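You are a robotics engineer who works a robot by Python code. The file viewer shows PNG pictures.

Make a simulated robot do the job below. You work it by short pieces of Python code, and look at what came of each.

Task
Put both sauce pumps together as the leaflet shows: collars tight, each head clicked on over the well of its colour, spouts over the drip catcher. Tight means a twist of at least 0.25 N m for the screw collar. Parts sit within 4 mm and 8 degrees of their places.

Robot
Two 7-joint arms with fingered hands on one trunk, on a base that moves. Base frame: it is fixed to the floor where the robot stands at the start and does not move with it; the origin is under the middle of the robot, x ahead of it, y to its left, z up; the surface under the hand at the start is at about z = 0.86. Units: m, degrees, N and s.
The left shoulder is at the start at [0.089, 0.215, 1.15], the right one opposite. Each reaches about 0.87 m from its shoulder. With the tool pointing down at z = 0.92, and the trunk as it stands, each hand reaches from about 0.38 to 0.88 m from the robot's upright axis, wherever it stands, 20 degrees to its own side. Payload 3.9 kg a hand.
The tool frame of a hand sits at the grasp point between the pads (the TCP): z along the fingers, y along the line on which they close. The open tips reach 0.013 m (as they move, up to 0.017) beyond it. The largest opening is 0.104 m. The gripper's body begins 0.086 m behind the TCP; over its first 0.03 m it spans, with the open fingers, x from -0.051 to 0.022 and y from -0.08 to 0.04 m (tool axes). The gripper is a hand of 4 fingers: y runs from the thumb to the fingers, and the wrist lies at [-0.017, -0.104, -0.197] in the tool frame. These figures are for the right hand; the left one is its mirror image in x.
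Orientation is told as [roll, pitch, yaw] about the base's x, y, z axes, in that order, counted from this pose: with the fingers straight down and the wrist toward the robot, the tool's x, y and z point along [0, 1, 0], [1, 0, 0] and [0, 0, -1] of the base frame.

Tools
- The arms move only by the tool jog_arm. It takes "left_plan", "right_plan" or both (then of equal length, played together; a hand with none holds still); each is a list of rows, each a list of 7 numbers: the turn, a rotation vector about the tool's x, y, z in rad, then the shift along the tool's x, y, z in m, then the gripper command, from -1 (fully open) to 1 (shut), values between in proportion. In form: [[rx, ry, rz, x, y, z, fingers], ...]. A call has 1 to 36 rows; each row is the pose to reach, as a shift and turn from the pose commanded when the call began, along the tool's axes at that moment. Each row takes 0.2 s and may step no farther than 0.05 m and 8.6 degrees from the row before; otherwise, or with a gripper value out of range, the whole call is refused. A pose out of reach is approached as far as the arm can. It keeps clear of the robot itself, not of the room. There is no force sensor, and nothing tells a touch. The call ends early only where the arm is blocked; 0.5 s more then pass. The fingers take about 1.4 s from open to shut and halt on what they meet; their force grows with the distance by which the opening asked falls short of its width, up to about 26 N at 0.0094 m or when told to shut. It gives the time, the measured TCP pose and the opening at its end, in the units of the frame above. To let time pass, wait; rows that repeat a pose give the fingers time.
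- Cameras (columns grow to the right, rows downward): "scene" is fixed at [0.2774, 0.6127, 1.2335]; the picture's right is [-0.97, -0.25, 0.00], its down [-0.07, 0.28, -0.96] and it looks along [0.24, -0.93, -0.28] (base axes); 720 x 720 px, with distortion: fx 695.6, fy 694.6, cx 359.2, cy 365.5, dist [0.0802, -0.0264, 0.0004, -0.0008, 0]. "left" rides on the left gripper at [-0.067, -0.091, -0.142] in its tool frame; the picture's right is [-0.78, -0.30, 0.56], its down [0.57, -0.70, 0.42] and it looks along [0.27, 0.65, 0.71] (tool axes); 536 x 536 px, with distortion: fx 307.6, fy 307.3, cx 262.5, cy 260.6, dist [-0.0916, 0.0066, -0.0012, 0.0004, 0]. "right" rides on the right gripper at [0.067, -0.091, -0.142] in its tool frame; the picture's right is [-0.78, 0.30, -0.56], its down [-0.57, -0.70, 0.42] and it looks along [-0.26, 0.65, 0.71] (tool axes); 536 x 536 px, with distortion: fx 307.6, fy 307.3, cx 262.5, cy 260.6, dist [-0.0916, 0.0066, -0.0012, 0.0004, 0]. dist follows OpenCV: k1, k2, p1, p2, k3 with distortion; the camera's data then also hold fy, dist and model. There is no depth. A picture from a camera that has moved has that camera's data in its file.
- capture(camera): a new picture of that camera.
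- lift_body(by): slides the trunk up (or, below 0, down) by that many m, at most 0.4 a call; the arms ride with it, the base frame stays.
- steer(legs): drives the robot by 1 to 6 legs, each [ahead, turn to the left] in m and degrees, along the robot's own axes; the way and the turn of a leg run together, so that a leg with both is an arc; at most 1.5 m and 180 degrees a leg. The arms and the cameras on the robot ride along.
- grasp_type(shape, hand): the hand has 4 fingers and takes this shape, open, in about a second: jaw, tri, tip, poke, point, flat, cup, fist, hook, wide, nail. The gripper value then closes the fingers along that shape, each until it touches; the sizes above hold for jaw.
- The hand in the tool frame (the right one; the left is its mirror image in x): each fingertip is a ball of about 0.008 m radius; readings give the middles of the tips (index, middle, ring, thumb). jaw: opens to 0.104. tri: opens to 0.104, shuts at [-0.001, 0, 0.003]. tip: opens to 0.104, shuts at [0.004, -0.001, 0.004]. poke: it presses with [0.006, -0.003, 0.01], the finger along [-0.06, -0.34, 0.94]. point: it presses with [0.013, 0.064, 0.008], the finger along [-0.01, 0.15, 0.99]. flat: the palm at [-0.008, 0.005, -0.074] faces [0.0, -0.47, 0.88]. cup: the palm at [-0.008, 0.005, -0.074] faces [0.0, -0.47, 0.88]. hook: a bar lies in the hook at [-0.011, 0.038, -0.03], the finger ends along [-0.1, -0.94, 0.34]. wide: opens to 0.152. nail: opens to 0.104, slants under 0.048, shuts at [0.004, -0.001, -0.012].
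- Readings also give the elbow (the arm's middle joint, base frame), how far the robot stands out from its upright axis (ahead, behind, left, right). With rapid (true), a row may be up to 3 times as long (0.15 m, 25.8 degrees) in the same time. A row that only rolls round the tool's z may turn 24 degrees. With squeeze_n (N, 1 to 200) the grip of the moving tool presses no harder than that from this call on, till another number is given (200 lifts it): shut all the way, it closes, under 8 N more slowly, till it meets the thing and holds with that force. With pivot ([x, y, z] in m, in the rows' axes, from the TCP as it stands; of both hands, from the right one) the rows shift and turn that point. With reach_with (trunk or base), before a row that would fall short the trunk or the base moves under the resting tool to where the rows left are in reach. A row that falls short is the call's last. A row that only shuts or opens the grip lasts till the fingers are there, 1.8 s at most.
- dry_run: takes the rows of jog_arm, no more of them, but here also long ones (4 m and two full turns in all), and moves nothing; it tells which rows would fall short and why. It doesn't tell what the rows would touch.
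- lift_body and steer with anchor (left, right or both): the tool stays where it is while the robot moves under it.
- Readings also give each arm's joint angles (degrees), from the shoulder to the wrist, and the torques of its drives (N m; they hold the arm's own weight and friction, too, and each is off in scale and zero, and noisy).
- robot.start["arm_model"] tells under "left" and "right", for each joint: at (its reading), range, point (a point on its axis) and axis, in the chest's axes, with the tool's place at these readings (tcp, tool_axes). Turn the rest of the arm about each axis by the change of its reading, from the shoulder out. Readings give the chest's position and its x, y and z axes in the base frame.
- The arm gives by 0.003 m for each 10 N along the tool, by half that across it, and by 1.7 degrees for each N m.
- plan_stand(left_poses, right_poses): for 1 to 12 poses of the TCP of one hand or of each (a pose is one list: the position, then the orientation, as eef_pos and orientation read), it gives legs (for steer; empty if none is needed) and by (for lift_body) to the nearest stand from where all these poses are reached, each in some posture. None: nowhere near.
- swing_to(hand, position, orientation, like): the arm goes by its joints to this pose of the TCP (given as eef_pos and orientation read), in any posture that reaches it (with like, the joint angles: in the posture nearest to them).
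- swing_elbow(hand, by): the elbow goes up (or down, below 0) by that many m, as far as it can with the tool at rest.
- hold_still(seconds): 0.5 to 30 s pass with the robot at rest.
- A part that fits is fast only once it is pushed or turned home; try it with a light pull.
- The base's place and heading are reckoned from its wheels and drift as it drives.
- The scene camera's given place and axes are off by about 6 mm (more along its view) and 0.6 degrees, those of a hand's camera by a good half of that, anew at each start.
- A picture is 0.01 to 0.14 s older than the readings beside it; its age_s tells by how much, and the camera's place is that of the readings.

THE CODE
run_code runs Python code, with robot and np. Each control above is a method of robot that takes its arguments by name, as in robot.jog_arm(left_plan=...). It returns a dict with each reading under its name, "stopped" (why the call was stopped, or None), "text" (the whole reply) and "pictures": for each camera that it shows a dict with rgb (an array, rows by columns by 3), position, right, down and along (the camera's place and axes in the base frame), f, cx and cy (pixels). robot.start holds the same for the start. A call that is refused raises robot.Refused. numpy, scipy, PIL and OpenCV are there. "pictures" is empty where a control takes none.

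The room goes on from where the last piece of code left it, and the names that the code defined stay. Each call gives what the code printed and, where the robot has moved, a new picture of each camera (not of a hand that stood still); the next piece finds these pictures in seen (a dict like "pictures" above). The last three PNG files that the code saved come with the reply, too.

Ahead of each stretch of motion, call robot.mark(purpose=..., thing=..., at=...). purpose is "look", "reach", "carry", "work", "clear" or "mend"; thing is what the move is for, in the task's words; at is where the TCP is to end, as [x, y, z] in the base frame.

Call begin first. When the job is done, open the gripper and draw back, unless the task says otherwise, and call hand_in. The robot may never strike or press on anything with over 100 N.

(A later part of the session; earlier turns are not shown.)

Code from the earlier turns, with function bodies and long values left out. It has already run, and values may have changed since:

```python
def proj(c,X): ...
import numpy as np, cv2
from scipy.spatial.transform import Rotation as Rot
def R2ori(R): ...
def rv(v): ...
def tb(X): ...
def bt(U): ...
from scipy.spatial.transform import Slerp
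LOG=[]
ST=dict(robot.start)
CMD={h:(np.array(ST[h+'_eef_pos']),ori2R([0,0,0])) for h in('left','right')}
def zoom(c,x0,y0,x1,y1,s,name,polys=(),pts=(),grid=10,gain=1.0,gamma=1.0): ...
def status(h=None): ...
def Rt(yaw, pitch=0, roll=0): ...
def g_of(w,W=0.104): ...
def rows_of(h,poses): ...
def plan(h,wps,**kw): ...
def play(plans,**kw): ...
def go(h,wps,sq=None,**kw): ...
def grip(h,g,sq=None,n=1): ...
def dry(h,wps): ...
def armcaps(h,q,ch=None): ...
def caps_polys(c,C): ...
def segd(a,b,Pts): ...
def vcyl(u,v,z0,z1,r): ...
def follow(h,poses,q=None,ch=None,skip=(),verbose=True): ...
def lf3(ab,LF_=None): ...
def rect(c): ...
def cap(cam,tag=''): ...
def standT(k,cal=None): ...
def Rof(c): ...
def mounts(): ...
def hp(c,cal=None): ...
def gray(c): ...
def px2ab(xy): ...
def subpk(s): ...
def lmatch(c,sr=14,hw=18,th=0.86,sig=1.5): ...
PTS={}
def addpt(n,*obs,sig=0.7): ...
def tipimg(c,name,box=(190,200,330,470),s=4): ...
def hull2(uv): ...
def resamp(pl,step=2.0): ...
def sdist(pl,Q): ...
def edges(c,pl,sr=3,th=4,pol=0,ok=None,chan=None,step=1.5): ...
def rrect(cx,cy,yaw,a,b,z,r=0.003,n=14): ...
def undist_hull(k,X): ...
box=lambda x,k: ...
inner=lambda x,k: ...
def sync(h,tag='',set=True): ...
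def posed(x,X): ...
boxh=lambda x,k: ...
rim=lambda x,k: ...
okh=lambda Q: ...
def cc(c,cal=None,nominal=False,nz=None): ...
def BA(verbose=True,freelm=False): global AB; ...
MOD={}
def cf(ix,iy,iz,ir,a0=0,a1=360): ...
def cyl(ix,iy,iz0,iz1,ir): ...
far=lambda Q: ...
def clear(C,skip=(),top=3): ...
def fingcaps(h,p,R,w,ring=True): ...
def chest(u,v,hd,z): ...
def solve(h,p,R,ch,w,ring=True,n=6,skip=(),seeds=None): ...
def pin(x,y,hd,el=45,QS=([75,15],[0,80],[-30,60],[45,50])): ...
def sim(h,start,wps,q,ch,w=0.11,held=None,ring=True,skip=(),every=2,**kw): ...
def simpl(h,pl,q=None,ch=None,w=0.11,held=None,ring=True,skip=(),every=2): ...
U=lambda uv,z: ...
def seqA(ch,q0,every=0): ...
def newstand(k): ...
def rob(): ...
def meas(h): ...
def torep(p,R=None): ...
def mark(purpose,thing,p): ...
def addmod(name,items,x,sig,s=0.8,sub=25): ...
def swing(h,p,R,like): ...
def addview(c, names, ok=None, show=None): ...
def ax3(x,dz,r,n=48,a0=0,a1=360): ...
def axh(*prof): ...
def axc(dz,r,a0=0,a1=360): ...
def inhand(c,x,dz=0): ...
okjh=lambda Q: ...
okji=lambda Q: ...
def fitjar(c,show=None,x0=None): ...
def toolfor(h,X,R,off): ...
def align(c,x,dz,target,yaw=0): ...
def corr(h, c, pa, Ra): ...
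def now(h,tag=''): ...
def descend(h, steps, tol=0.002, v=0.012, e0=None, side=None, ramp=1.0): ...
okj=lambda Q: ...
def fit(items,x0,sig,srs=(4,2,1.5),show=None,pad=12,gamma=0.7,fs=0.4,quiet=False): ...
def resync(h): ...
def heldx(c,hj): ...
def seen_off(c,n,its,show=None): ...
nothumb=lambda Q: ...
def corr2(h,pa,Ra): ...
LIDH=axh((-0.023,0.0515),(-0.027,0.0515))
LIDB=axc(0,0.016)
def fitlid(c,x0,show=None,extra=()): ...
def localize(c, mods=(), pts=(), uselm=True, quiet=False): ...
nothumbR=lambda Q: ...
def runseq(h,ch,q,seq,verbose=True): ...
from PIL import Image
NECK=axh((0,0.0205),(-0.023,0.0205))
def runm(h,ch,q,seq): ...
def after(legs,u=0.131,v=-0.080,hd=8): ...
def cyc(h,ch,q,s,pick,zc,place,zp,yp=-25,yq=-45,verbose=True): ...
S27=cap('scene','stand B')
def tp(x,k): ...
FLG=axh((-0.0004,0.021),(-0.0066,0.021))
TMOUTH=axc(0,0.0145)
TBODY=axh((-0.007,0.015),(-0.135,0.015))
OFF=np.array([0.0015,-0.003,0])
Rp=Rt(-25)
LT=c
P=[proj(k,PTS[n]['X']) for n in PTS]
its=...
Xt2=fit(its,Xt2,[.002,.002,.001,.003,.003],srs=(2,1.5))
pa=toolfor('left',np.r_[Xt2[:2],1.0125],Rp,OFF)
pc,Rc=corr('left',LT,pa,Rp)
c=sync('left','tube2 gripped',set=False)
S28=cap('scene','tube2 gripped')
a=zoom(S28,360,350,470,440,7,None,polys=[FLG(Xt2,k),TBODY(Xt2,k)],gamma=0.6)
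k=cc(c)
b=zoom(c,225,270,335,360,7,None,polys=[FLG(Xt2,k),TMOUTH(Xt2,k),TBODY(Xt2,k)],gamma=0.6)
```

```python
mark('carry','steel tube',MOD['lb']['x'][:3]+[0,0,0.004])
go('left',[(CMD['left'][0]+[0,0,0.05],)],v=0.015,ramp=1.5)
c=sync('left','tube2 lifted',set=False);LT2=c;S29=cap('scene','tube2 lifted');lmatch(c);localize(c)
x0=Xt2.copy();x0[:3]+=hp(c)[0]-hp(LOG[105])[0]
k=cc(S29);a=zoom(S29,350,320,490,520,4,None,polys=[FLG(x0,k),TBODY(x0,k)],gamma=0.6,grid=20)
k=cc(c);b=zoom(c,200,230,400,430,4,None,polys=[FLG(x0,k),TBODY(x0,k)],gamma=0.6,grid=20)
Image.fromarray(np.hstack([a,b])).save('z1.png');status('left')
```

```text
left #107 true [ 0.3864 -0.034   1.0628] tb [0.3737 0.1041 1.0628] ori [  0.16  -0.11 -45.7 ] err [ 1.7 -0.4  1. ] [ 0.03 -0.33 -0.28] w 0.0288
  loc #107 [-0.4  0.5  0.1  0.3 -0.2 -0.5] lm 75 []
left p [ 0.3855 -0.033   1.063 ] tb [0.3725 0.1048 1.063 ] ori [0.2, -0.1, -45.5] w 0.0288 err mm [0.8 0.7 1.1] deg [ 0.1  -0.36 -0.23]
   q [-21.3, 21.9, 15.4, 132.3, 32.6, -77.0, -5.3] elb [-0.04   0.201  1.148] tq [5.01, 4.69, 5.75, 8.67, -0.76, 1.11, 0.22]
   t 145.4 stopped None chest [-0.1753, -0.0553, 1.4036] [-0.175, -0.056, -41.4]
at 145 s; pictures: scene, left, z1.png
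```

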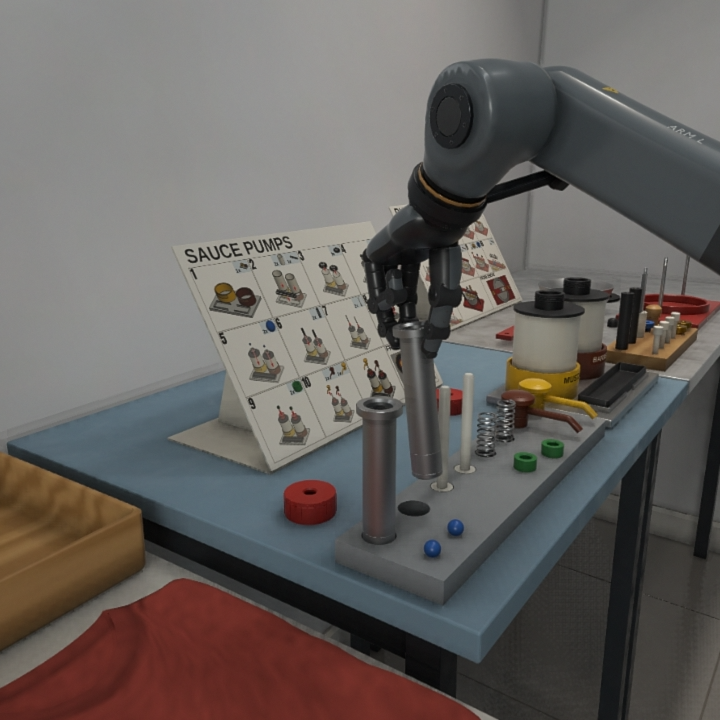

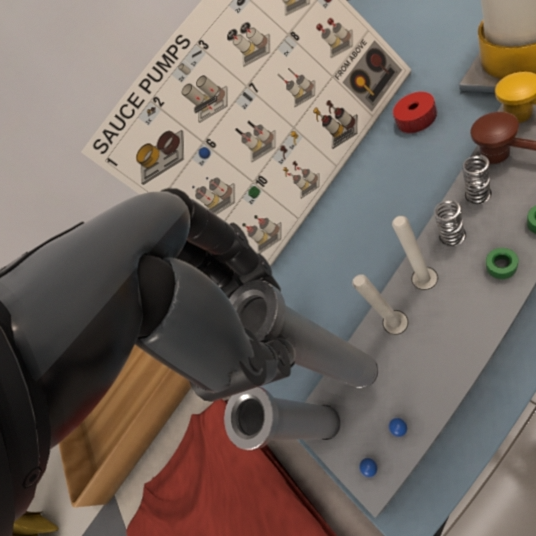

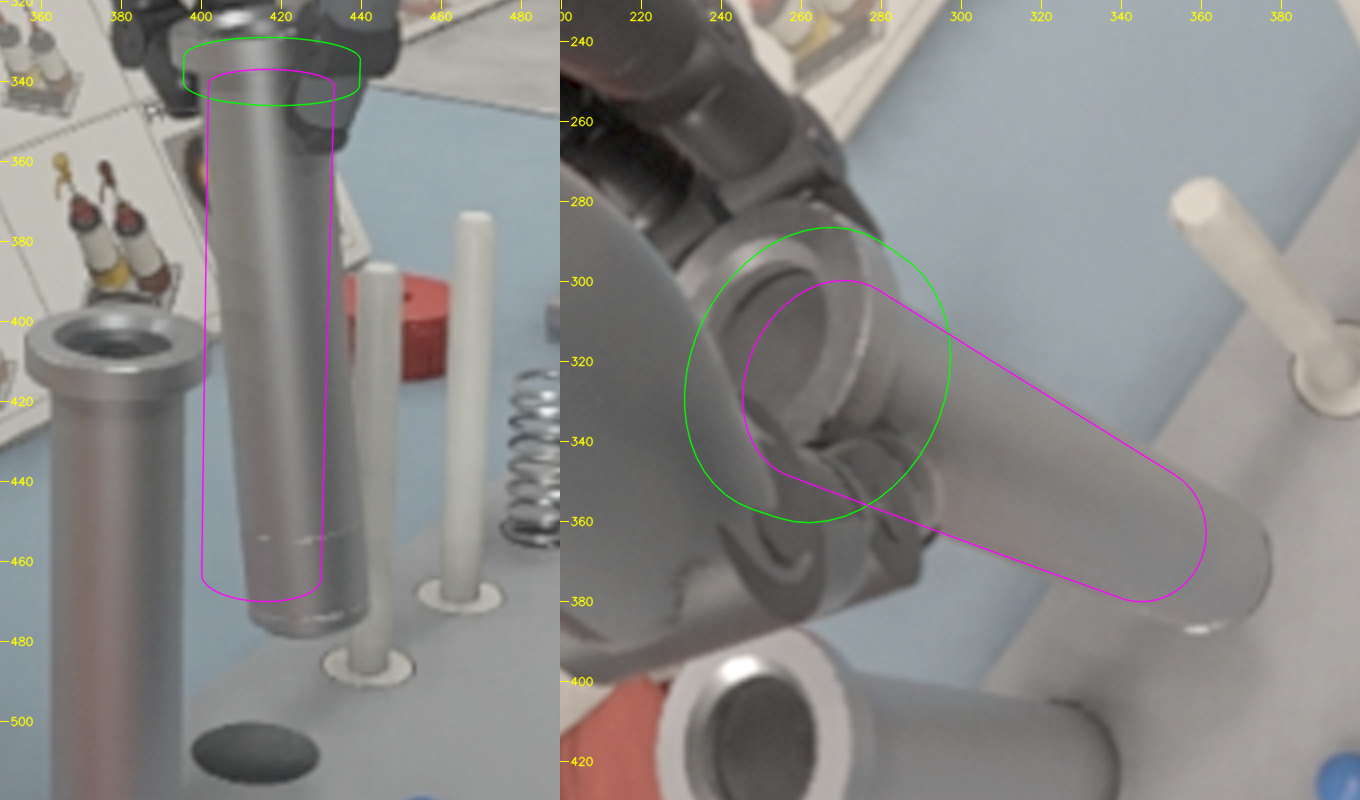

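```python
TL=0.150
TB2=lambda x,k:undist_hull(k,np.vstack([ax3(x,-0.007,x[6]),ax3(x,-x[5]+0.001,x[6]),ax3(x,-x[5],x[6]-0.001)]))
xg=np.r_[x0[:3]+bt([0.003,0,0.006]),0,0,TL,0.0152]
a=bt([0.1,0.0,1.0]);xg[3],xg[4]=-a[1],a[0]
k=cc(S29)
okS=lambda Q:((Q[:,1]>362)&(Q[:,0]<418))|(Q[:,1]>470)|((Q[:,1]>360)&(Q[:,1]<384))
okL=lambda Q:((Q[:,0]>290)&(Q[:,1]<350))|(Q[:,0]>305)
its=[(S29,TB2,dict(ok=okS,th=2)),(LT2,TB2,dict(ok=okL,th=2)),(LT2,FLG,dict(ok=lambda Q:(Q[:,1]<300)&(Q[:,0]<270))),(S29,FLG,dict(ok=lambda Q:(Q[:,0]<400)))]
x=fit(its,xg,[.003,.003,.003,.05,.05,.005,.0003],srs=(6,4,2,1.5),show='z1.png');print(tb(x[:3]),np.degrees(x[3:5]))
HT=inhand(LT2,x,-x[5]);XT=x
```

```text
fit [ 0.388  -0.0317  1.0761  0.0242  0.1126  0.1525  0.0153] sd [0.1 0.1 0.1 0.9 1.1 0.2 0. ] [(108, 113, 0.19, 0.09), (107, 127, 0.21, -0.06), (107, 32, 0.29, 0.13), (108, 17, 0.27, 0.23)]
[0.3743 0.1068 1.0761] [1.3873 6.4514]
  in hand: top [  2.6   0.1 -13.2] tilt deg (tool x,y) [-3.82 -5.59] ref [ -7.5 -14.8 138.2]
at 145 s; pictures: z1.png
```

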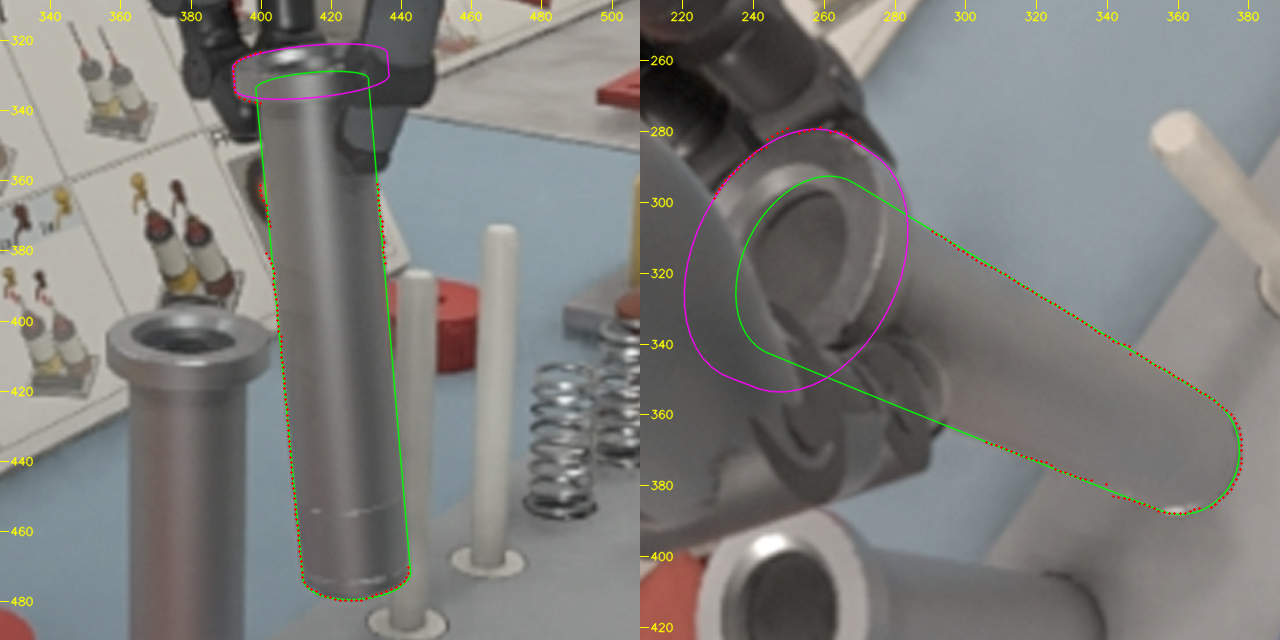

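```python
TL=0.1525
NB=MOD['lb']['x'][:3].copy();NY=MOD['ly']['x'][:3].copy()
pa,Ra=align(LT2,XT,-TL,NB+[0,0,0.009],yaw=-20)
p0,R0_=CMD['left'];Rm=Slerp([0,1],Rot.from_matrix([R0_,Ra]))(0.35).as_matrix()
pl=plan('left',[(p0+[0,0,0.08],),(bt([0.41,0.02,1.20]),Rm),(pa+[0,0,0.02]+bt([0,0.03,0]),Ra),(pa,Ra)],v=0.038,blend=0.05,ramp=3)
q,s=simpl('left',pl,w=0.03,ring=False,every=3,held=(0.03,0.14,0.016),skip=('tube2',))
print(len(pl),R2ori(Ra))
```

```text
[0.372 0.104 1.068] [-21.  22.  16. 133.  33. -78.  -5.] 0.0001 [-0.04  0.2   1.15] [(0.03, 'held', 'tube1'), (0.037, 'held', 'pist1')]
   [0.379 0.088 1.145] [-14.  27.  19. 138.  38. -90.   1.] 0.0 [0.   0.21 1.15] [(0.021, 'held', 'pist1'), (0.046, 'held', 'tube1')]
   [0.407 0.003 1.196] [  1.  32.   9. 137.  37. -95.   9.] 0.0 [0.08 0.2  1.16] [(0.045, 'held', 'pist2'), (0.055, 'held', 'pist1')]
   [ 0.41  -0.107  1.2  ] [ 13.  31. -10. 133.  27. -95.  19.] 0.0 [0.13 0.16 1.17] [(0.095, 'held', 'pist2'), (0.107, 'held', 'springs')]
   [ 0.41  -0.219  1.2  ] [ 26.  25. -25. 123.  20. -93.  26.] 0.0 [0.18 0.1  1.18] [(0.08, 'held', 'lidY'), (0.086, 'held', 'jarY')]
   [ 0.41  -0.33   1.199] [ 39.  16. -35. 107.  16. -89.  31.] 0.0 [0.21 0.02 1.2 ] [(0.01, 'held', 'lidY'), (0.043, 'held', 'jarY')]
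   [ 0.41  -0.441  1.196] [ 52.   5. -41.  85.  15. -81.  34.] 0.0 [ 0.22 -0.05  1.24] [(0.019, 'held', 'lidB'), (0.036, 'held', 'jarB')]
   [ 0.41  -0.491  1.179] [ 58.  -0. -44.  72.  15. -74.  36.] 0.0002 [ 0.21 -0.09  1.26] [(0.002, 'held', 'lidB'), (0.04, 'held', 'jarB')]
worst (0.002, 'held', 'lidB', 21) emax 0.0002 q [ 58.  -0. -44.  72.  15. -74.  36.]
22 [  3.839   -5.6006 -65.9177]
at 145 s; pictures: none, as the robot has not moved
```

```python
pl=plan('left',[(p0+[0,0,0.105],),(bt([0.405,0.02,1.203]),Rm),(pa+[0,0,0.02]+bt([0,0.03,0]),Ra),(pa,Ra)],v=0.038,blend=0.05,ramp=3)
play({'left':pl})
c=sync('left','tube2 over neck',set=False);S30=cap('scene','tube2 over neck');R20=cap('right','obs');lmatch(c);print(len(c['lm']));status('left')
x0=np.r_[heldx(c,HT),TL,0.0153]
k=cc(S30);a=zoom(S30,500,140,660,340,4,None,polys=[FLG(x0,k),TB2(x0,k),NECK(MOD['lb']['x'],k),LIDH(MOD['lb']['x'],k)],gamma=0.6,grid=20)
k=cc(c);b=zoom(c,220,250,470,450,4,None,polys=[FLG(x0,k),TB2(x0,k),LIDB(MOD['lb']['x'],k),LIDH(MOD['lb']['x'],k)],gamma=0.6,grid=20)
Image.fromarray(np.hstack([a,b])).save('z1.png');Image.fromarray(R20['rgb']).save('z2.png');LT3=c
```

```text
left #109 true [ 0.2133 -0.6053  1.1777] tb [ 0.4127 -0.4915  1.1777] ori [  4.03  -5.24 -65.86] err [ 2.  -0.9 -1.5] [ 0.41 -0.03  0.07] w 0.0273
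26
left p [ 0.2142 -0.6056  1.1774] tb [ 0.4136 -0.4915  1.1774] ori [4.0, -5.4, -65.5] w 0.0273 err mm [ 2.9 -1.3 -1.8] deg [ 0.27 -0.07  0.28]
   q [65.5, 9.3, -56.8, 74.0, 27.5, -70.5, 46.1] elb [ 0.253 -0.065  1.3  ] tq [19.63, 1.69, 11.45, 5.53, -1.82, 0.84, 0.27]
   t 150.1 stopped None chest [-0.1752, -0.0563, 1.4028] [-0.175, -0.056, -41.4]
at 150 s; pictures: scene, left, z1.png, z2.png
```

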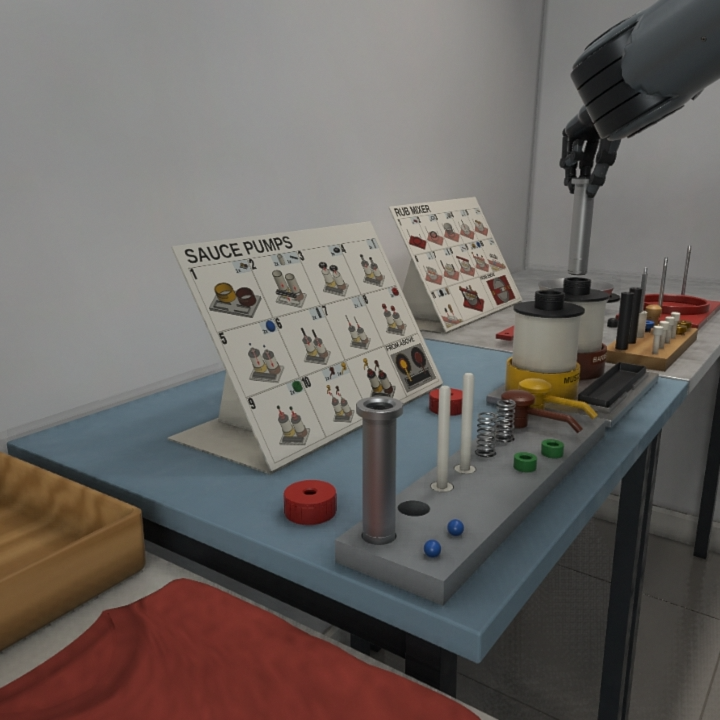

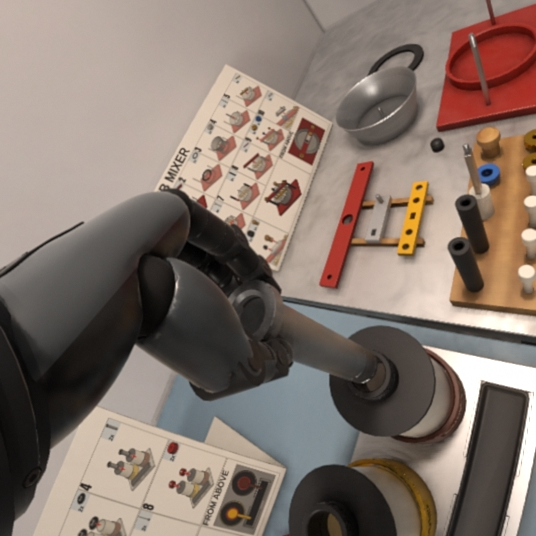

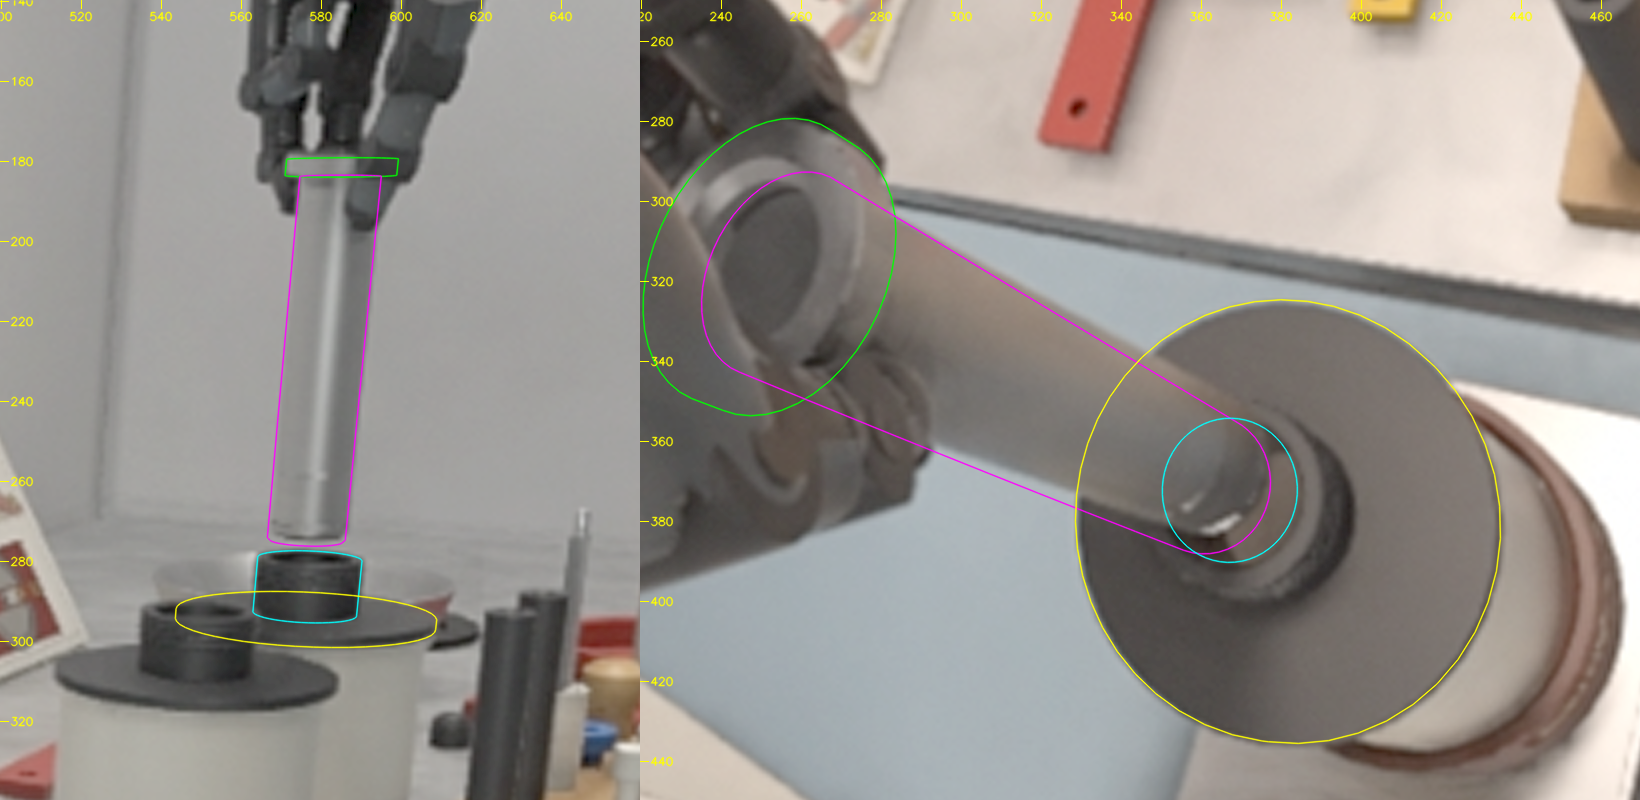

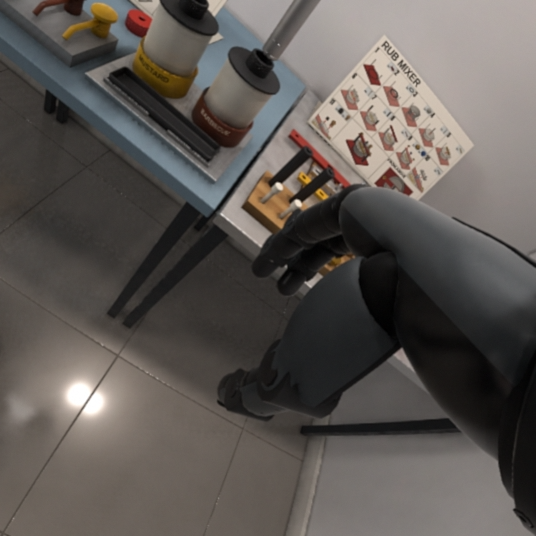

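```python
def notin(poly,m=2.5):
    P=np.array(poly,np.float32)
    return lambda Q:np.array([cv2.pointPolygonTest(P,(float(a),float(b)),True)<-m for a,b in Q],bool)
def isin(poly,m=0):
    P=np.array(poly,np.float32)
    return lambda Q:np.array([cv2.pointPolygonTest(P,(float(a),float(b)),True)>m for a,b in Q],bool)
def AND(*f):return lambda Q:np.all([g(Q) for g in f],0)
def tubefit(cL,cS,cR,x0,n,show='z1.png'):
    kL=cc(cL);occ=notin(TB2(x0,kL),7)
    localize(cL,[(n,LIDH,dict(pol=1,ok=occ))]+([('ly',LIDH,dict(pol=1))] if n=='lb' else []))
    its=[(cL,TB2,dict(ok=lambda Q:((Q[:,0]>290)&(Q[:,1]<345))|(Q[:,0]>303),th=2)),(cL,FLG,dict(ok=lambda Q:(Q[:,1]<300)&(Q[:,0]<270)))]
    yb=proj(cc(cS),ax3(x0,-0.035,0)[0])[1]
    its.append((cS,TB2,dict(ok=lambda Q:Q[:,1]>yb,th=3,pol=1)))
    if cR is not None:
        kR=cc(cR);localize(cR,[('lb',LIDH,dict(pol=1)),('ly',LIDH,dict(pol=1))],uselm=False)
        its.append((cR,TB2,dict(th=3,pol=1,ok=notin(NECK(MOD[n]['x'],kR),3))))
    x=fit(its,x0,[.003,.003,.003,.03,.03,0,0],srs=(5,3,1.5),show=show)
    tip=ax3(x,-TL,0)[0];print('tip - neck (u,v,z) mm',np.round(tb(tip-MOD[n]['x'][:3])*1e3,1),'axis tilt (u,v) deg',np.round(np.degrees(tb(rv([x[3],x[4],0])[:,2]))[:2],2))
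    return x
XT=tubefit(LT3,S30,R20,x0,'lb');HT=inhand(LT3,XT,-TL)
```

```text
loc #109 [-0.1 -0.5  0.8  0.3 -1.9  2.1] lm 26 [('lb', 177, 0.24), ('ly', 129, 0.3)]
  loc #111 [-0.3 -0.1 -0.  -0.3  1.5  0.2] lm 0 [('lb', 89, 0.09), ('ly', 70, 0.15)]
fit [ 0.2141 -0.6029  1.1931 -0.0258  0.0039  0.1525  0.0153] sd [0.2 0.1 0.1 1.1 1.5] [(109, 125, 0.18, 0.05), (109, 28, 0.14, -0.03), (110, 108, 0.11, -0.02), (111, 86, 0.06, -0.03)]
tip - neck (u,v,z) mm [ 2.5 -3.7  9.7] axis tilt (u,v) deg [-0.31  1.46]
  in hand: top [  2.9  -0.8 -14.5] tilt deg (tool x,y) [-4.93 -4.01] ref [-10.2 -11.5 137. ]
at 150 s; pictures: z1.png
```

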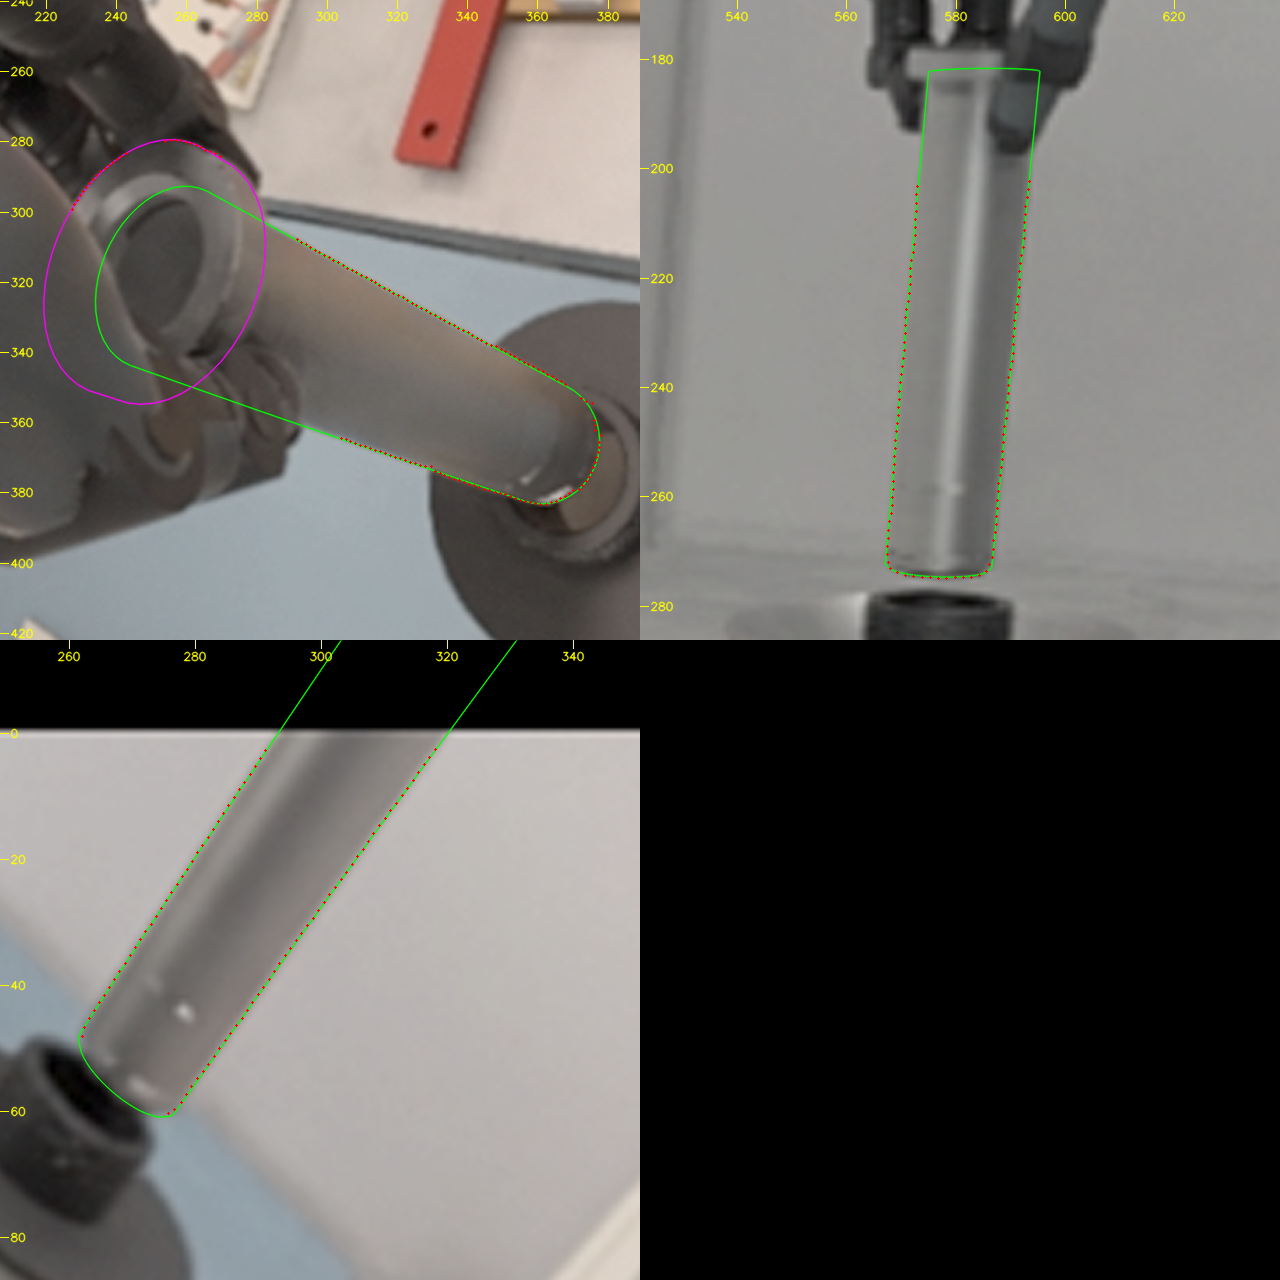

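```python
pa,Ra=align(LT3,XT,-TL,NB+[0,0,0.003]);pc,Rc=corr('left',LT3,pa,Ra)
go('left',[(pc,Rc)],v=0.008,ramp=1)
c=sync('left','tube2 at neck',set=False);cS=cap('scene');cR=cap('right');x0=np.r_[heldx(c,HT),TL,0.0153]
XT=tubefit(c,cS,cR,x0,'lb');HT=inhand(c,XT,-TL);LT4=c
```

```text
left #112 true [ 0.2099 -0.6046  1.1725] tb [ 0.4092 -0.4921  1.1725] ori [  4.5   -4.4  -65.94] err [ 0.1 -1.   0.1] [-0.11  0.11  0.03] w 0.0273
  loc #112 [-0.3 -0.3 -0.2  0.4 -2.9  1.8] lm 26 [('lb', 180, 0.29), ('ly', 135, 0.32)]
  loc #114 [-0.2 -0.1  0.1  0.4  1.9 -0.1] lm 0 [('lb', 93, 0.11), ('ly', 70, 0.14)]
fit [ 0.2109 -0.6025  1.1867 -0.0078  0.0085  0.1525  0.0153] sd [0.2 0.1 0.2 1.4 1.9] [(112, 119, 0.19, 0.06), (112, 28, 0.18, -0.01), (113, 105, 0.11, -0.07), (114, 85, 0.03, -0.0)]
tip - neck (u,v,z) mm [-2.3 -2.1  3.3] axis tilt (u,v) deg [0.3  0.59]
  in hand: top [  3.2  -0.5 -14.2] tilt deg (tool x,y) [-5.27 -4.23] ref [-10.9 -11.7 137.2]
at 151 s; pictures: scene, left, z1.png
```

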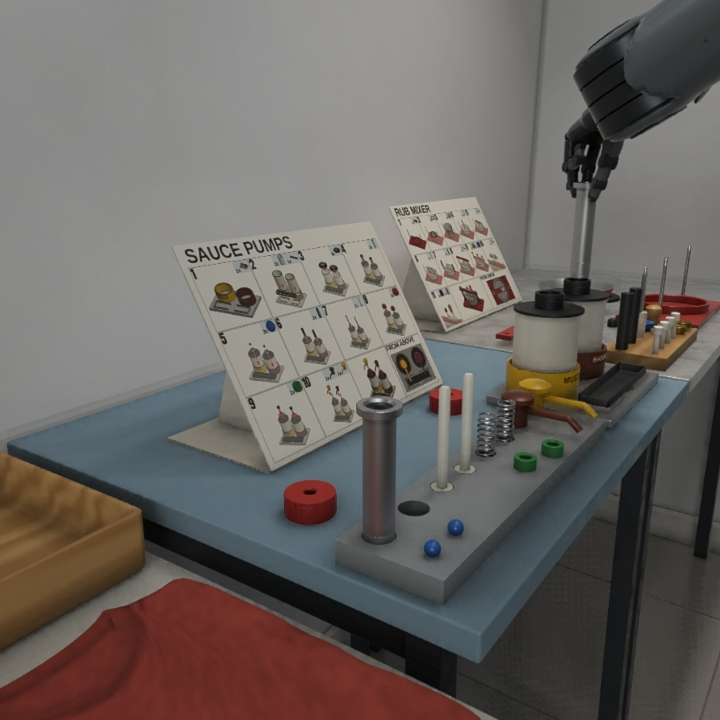

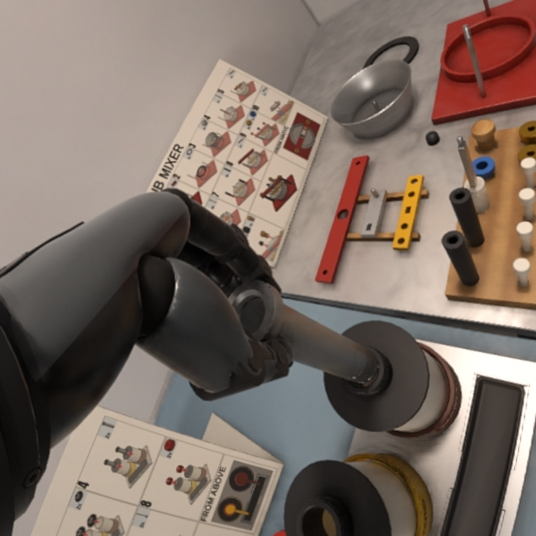

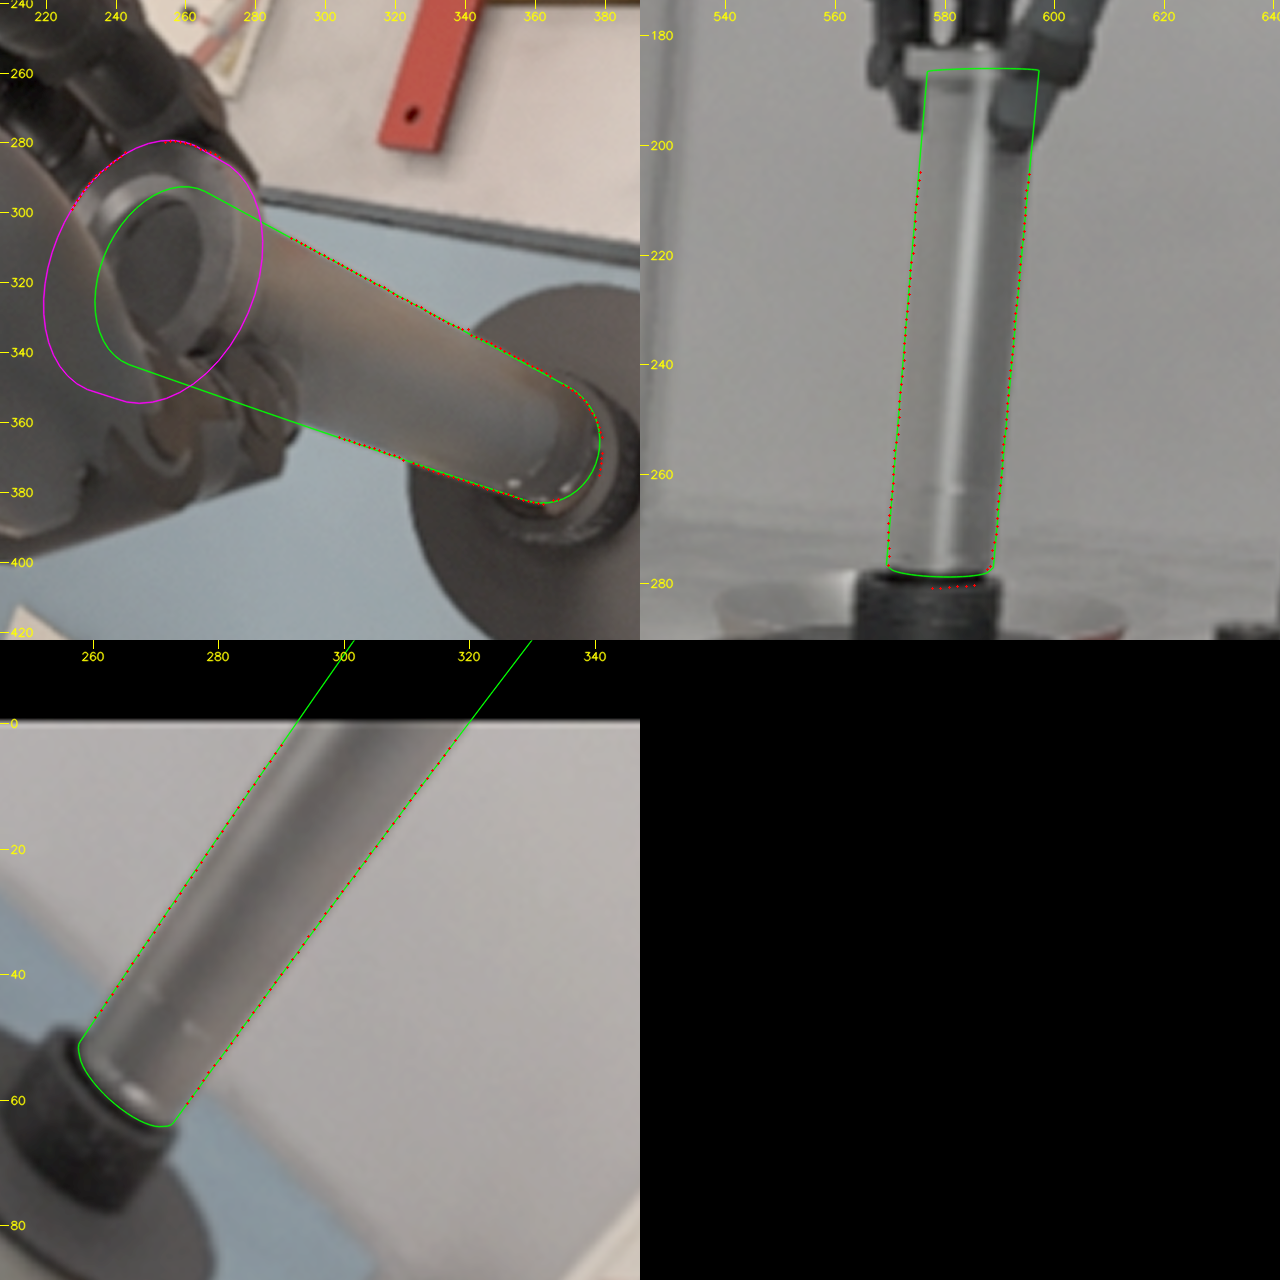

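```python
tip=ax3(XT,-TL,0)[0];d=NB+[0,0,0.0018]-tip;d[:2]*=0.9
go('left',[(CMD['left'][0]+d,)],v=0.003,ramp=1)
c=sync('left','tube2 at neck',set=False);cS=cap('scene');cR=cap('right');x0=np.r_[heldx(c,HT),TL,0.0153]
XT=tubefit(c,cS,cR,x0,'lb');HT=inhand(c,XT,-TL);LT4=c
```

```text
left #115 true [ 0.2132 -0.6038  1.1703] tb [ 0.412  -0.4902  1.1703] ori [  4.59  -4.38 -65.95] err [ 0.8 -1.2 -0.6] [-0.06  0.04  0.03] w 0.0273
  loc #115 [-0.4  0.   0.4  0.6 -2.3  3. ] lm 26 [('lb', 179, 0.25), ('ly', 136, 0.33)]
  loc #117 [-0.2 -0.1  0.1  0.4  2.  -0.1] lm 0 [('lb', 96, 0.12), ('ly', 70, 0.15)]
fit [ 0.2135 -0.6013  1.1853 -0.0064 -0.0029  0.1525  0.0153] sd [0.2 0.1 0.1 1.1 1.4] [(115, 126, 0.12, 0.0), (115, 27, 0.18, -0.06), (116, 104, 0.11, -0.02), (117, 83, 0.05, -0.0)]
tip - neck (u,v,z) mm [1.3 0.8 1.9] axis tilt (u,v) deg [-0.28  0.29]
  in hand: top [  2.9  -0.7 -14.5] tilt deg (tool x,y) [-4.71 -3.99] ref [ -9.7 -11.4 137.1]
at 152 s; pictures: scene, left, z1.png
```

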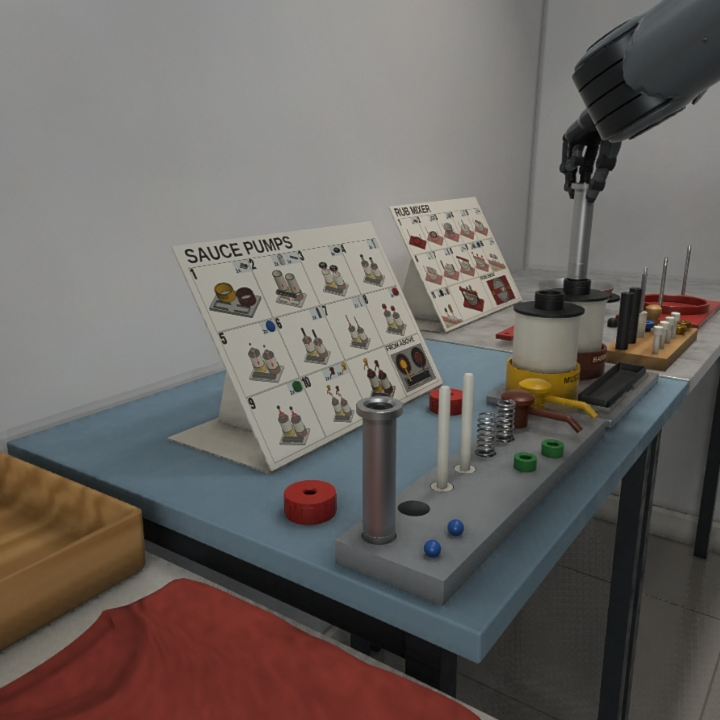

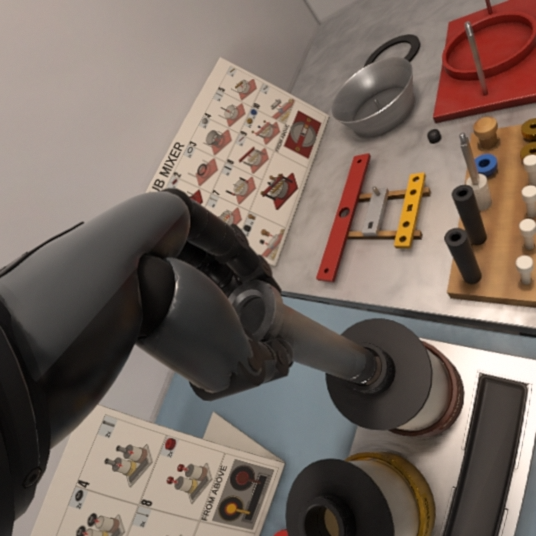

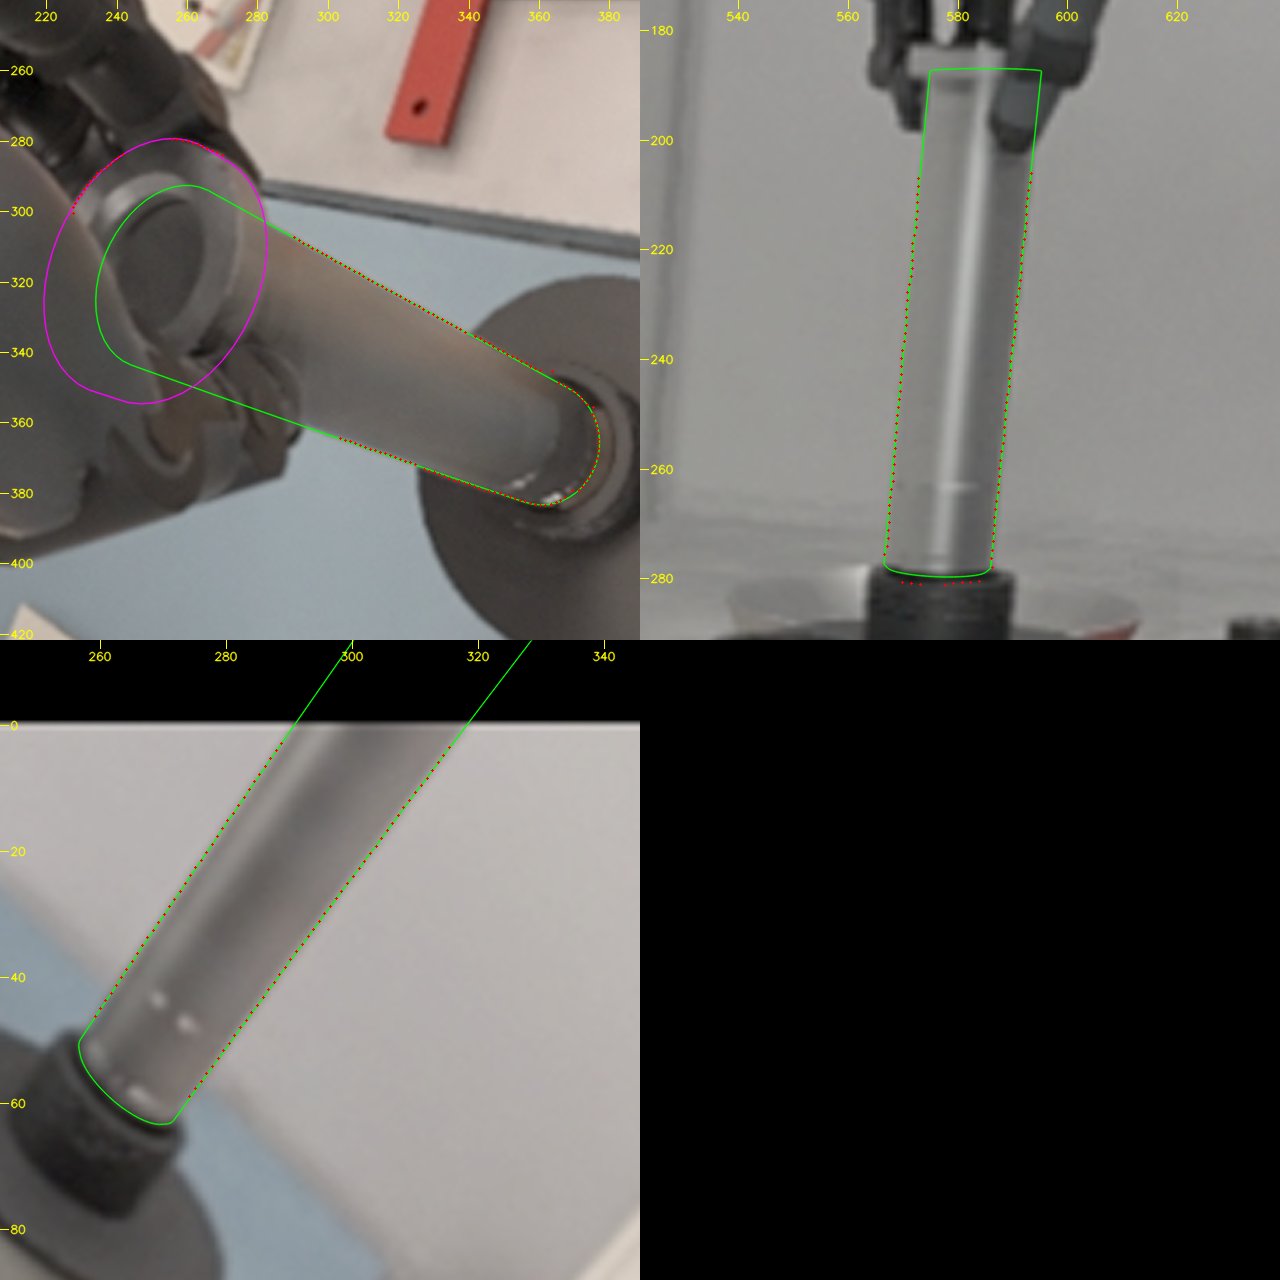

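```python
go('left',[(CMD['left'][0]+bt([-0.0007,-0.0004,-0.001]),),(CMD['left'][0]+bt([-0.0007,-0.0004,-0.010]),)],v=0.003,ramp=1,blend=0.001)
c=sync('left','tube2 in neck',set=False);cS=cap('scene');cR=cap('right');x0=np.r_[heldx(c,HT),TL,0.0153]
k=cc(cS);a=zoom(cS,530,160,630,320,5,None,polys=[FLG(x0,k),TB2(x0,k),NECK(MOD['lb']['x'],k)],gamma=0.6,grid=20)
k=cc(c);b=zoom(c,220,270,420,430,5,None,polys=[FLG(x0,k),TB2(x0,k),LIDH(MOD['lb']['x'],k)],gamma=0.6,grid=20)
Image.fromarray(np.hstack([a,b])).save('z1.png');status('left')
```

```text
left #118 true [ 0.2124 -0.6028  1.1599] tb [ 0.4109 -0.4895  1.1599] ori [  4.58  -4.4  -65.99] err [ 0.8 -0.1 -1. ] [-0.08  0.04 -0.  ] w 0.0269
left p [ 0.2114 -0.6033  1.1595] tb [ 0.4102 -0.4903  1.1595] ori [4.6, -4.6, -65.7] w 0.0269 err mm [-0.2 -0.6 -1.4] deg [-0.23 -0.07  0.13]
   q [64.4, 8.6, -57.9, 72.9, 26.8, -69.8, 46.2] elb [ 0.248 -0.061  1.294] tq [19.88, 1.03, 10.28, 5.45, -1.73, 0.85, 0.21]
   t 153.0 stopped None chest [-0.1751, -0.0562, 1.4028] [-0.175, -0.056, -41.4]
at 153 s; pictures: scene, left, z1.png
```

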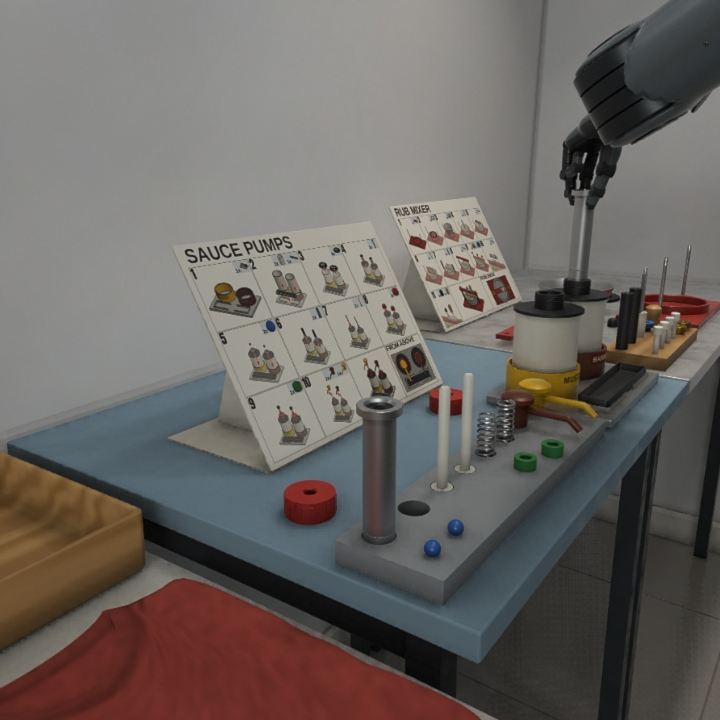

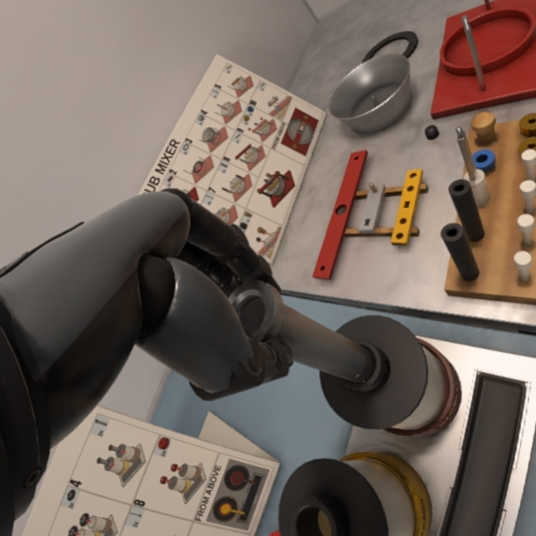

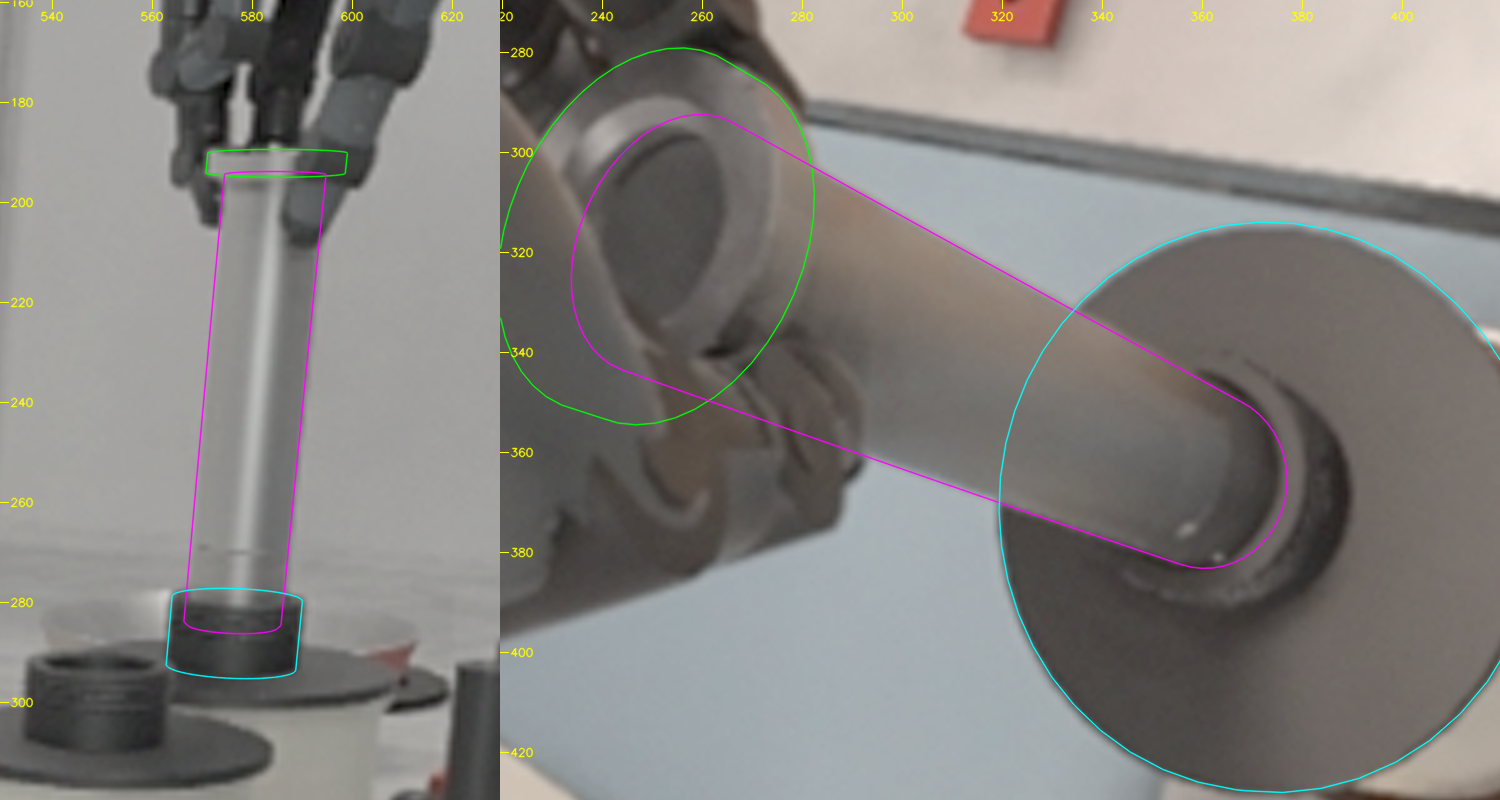

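```python
def ease(h,ws,dzs,sq=None):
    p,R=CMD[h];return play({h:[(p+[0,0,dz],R,g_of(w)) for w,dz in zip(ws,dzs)]})
p=hp(c)[0];go('left',[(CMD['left'][0]+[0,0,1.0475-p[2]],)],v=0.016,ramp=2)
c=sync('left','tube2 low',set=False);cS=cap('scene');x0=np.r_[heldx(c,HT),TL,0.0153]
k=cc(cS);a=zoom(cS,530,220,630,320,8,None,polys=[FLG(x0,k),NECK(MOD['lb']['x'],k)],gamma=0.6,grid=20)
k=cc(c);b=zoom(c,200,250,400,450,4,None,polys=[FLG(x0,k),LIDH(MOD['lb']['x'],k)],gamma=0.6,grid=20)
Image.fromarray(np.hstack([a,b])).save('z1.png');status('left')
```

```text
left #121 true [ 0.2122 -0.6029  1.0479] tb [ 0.4108 -0.4897  1.0479] ori [  4.69  -4.37 -65.96] err [ 0.7 -0.3 -0.6] [-0.01 -0.05  0.03] w 0.0268
left p [ 0.2126 -0.6028  1.0468] tb [ 0.4111 -0.4895  1.0468] ori [4.7, -4.5, -65.6] w 0.0268 err mm [ 1.  -0.2 -1.7] deg [-0.1  -0.12  0.24]
   q [58.0, 4.5, -65.1, 61.3, 20.4, -56.4, 49.9] elb [ 0.225 -0.065  1.257] tq [19.52, 0.33, 9.17, 5.69, -1.82, 0.76, 0.21]
   t 155.3 stopped None chest [-0.1753, -0.0564, 1.4032] [-0.175, -0.056, -41.4]
at 155 s; pictures: scene, left, z1.png
```

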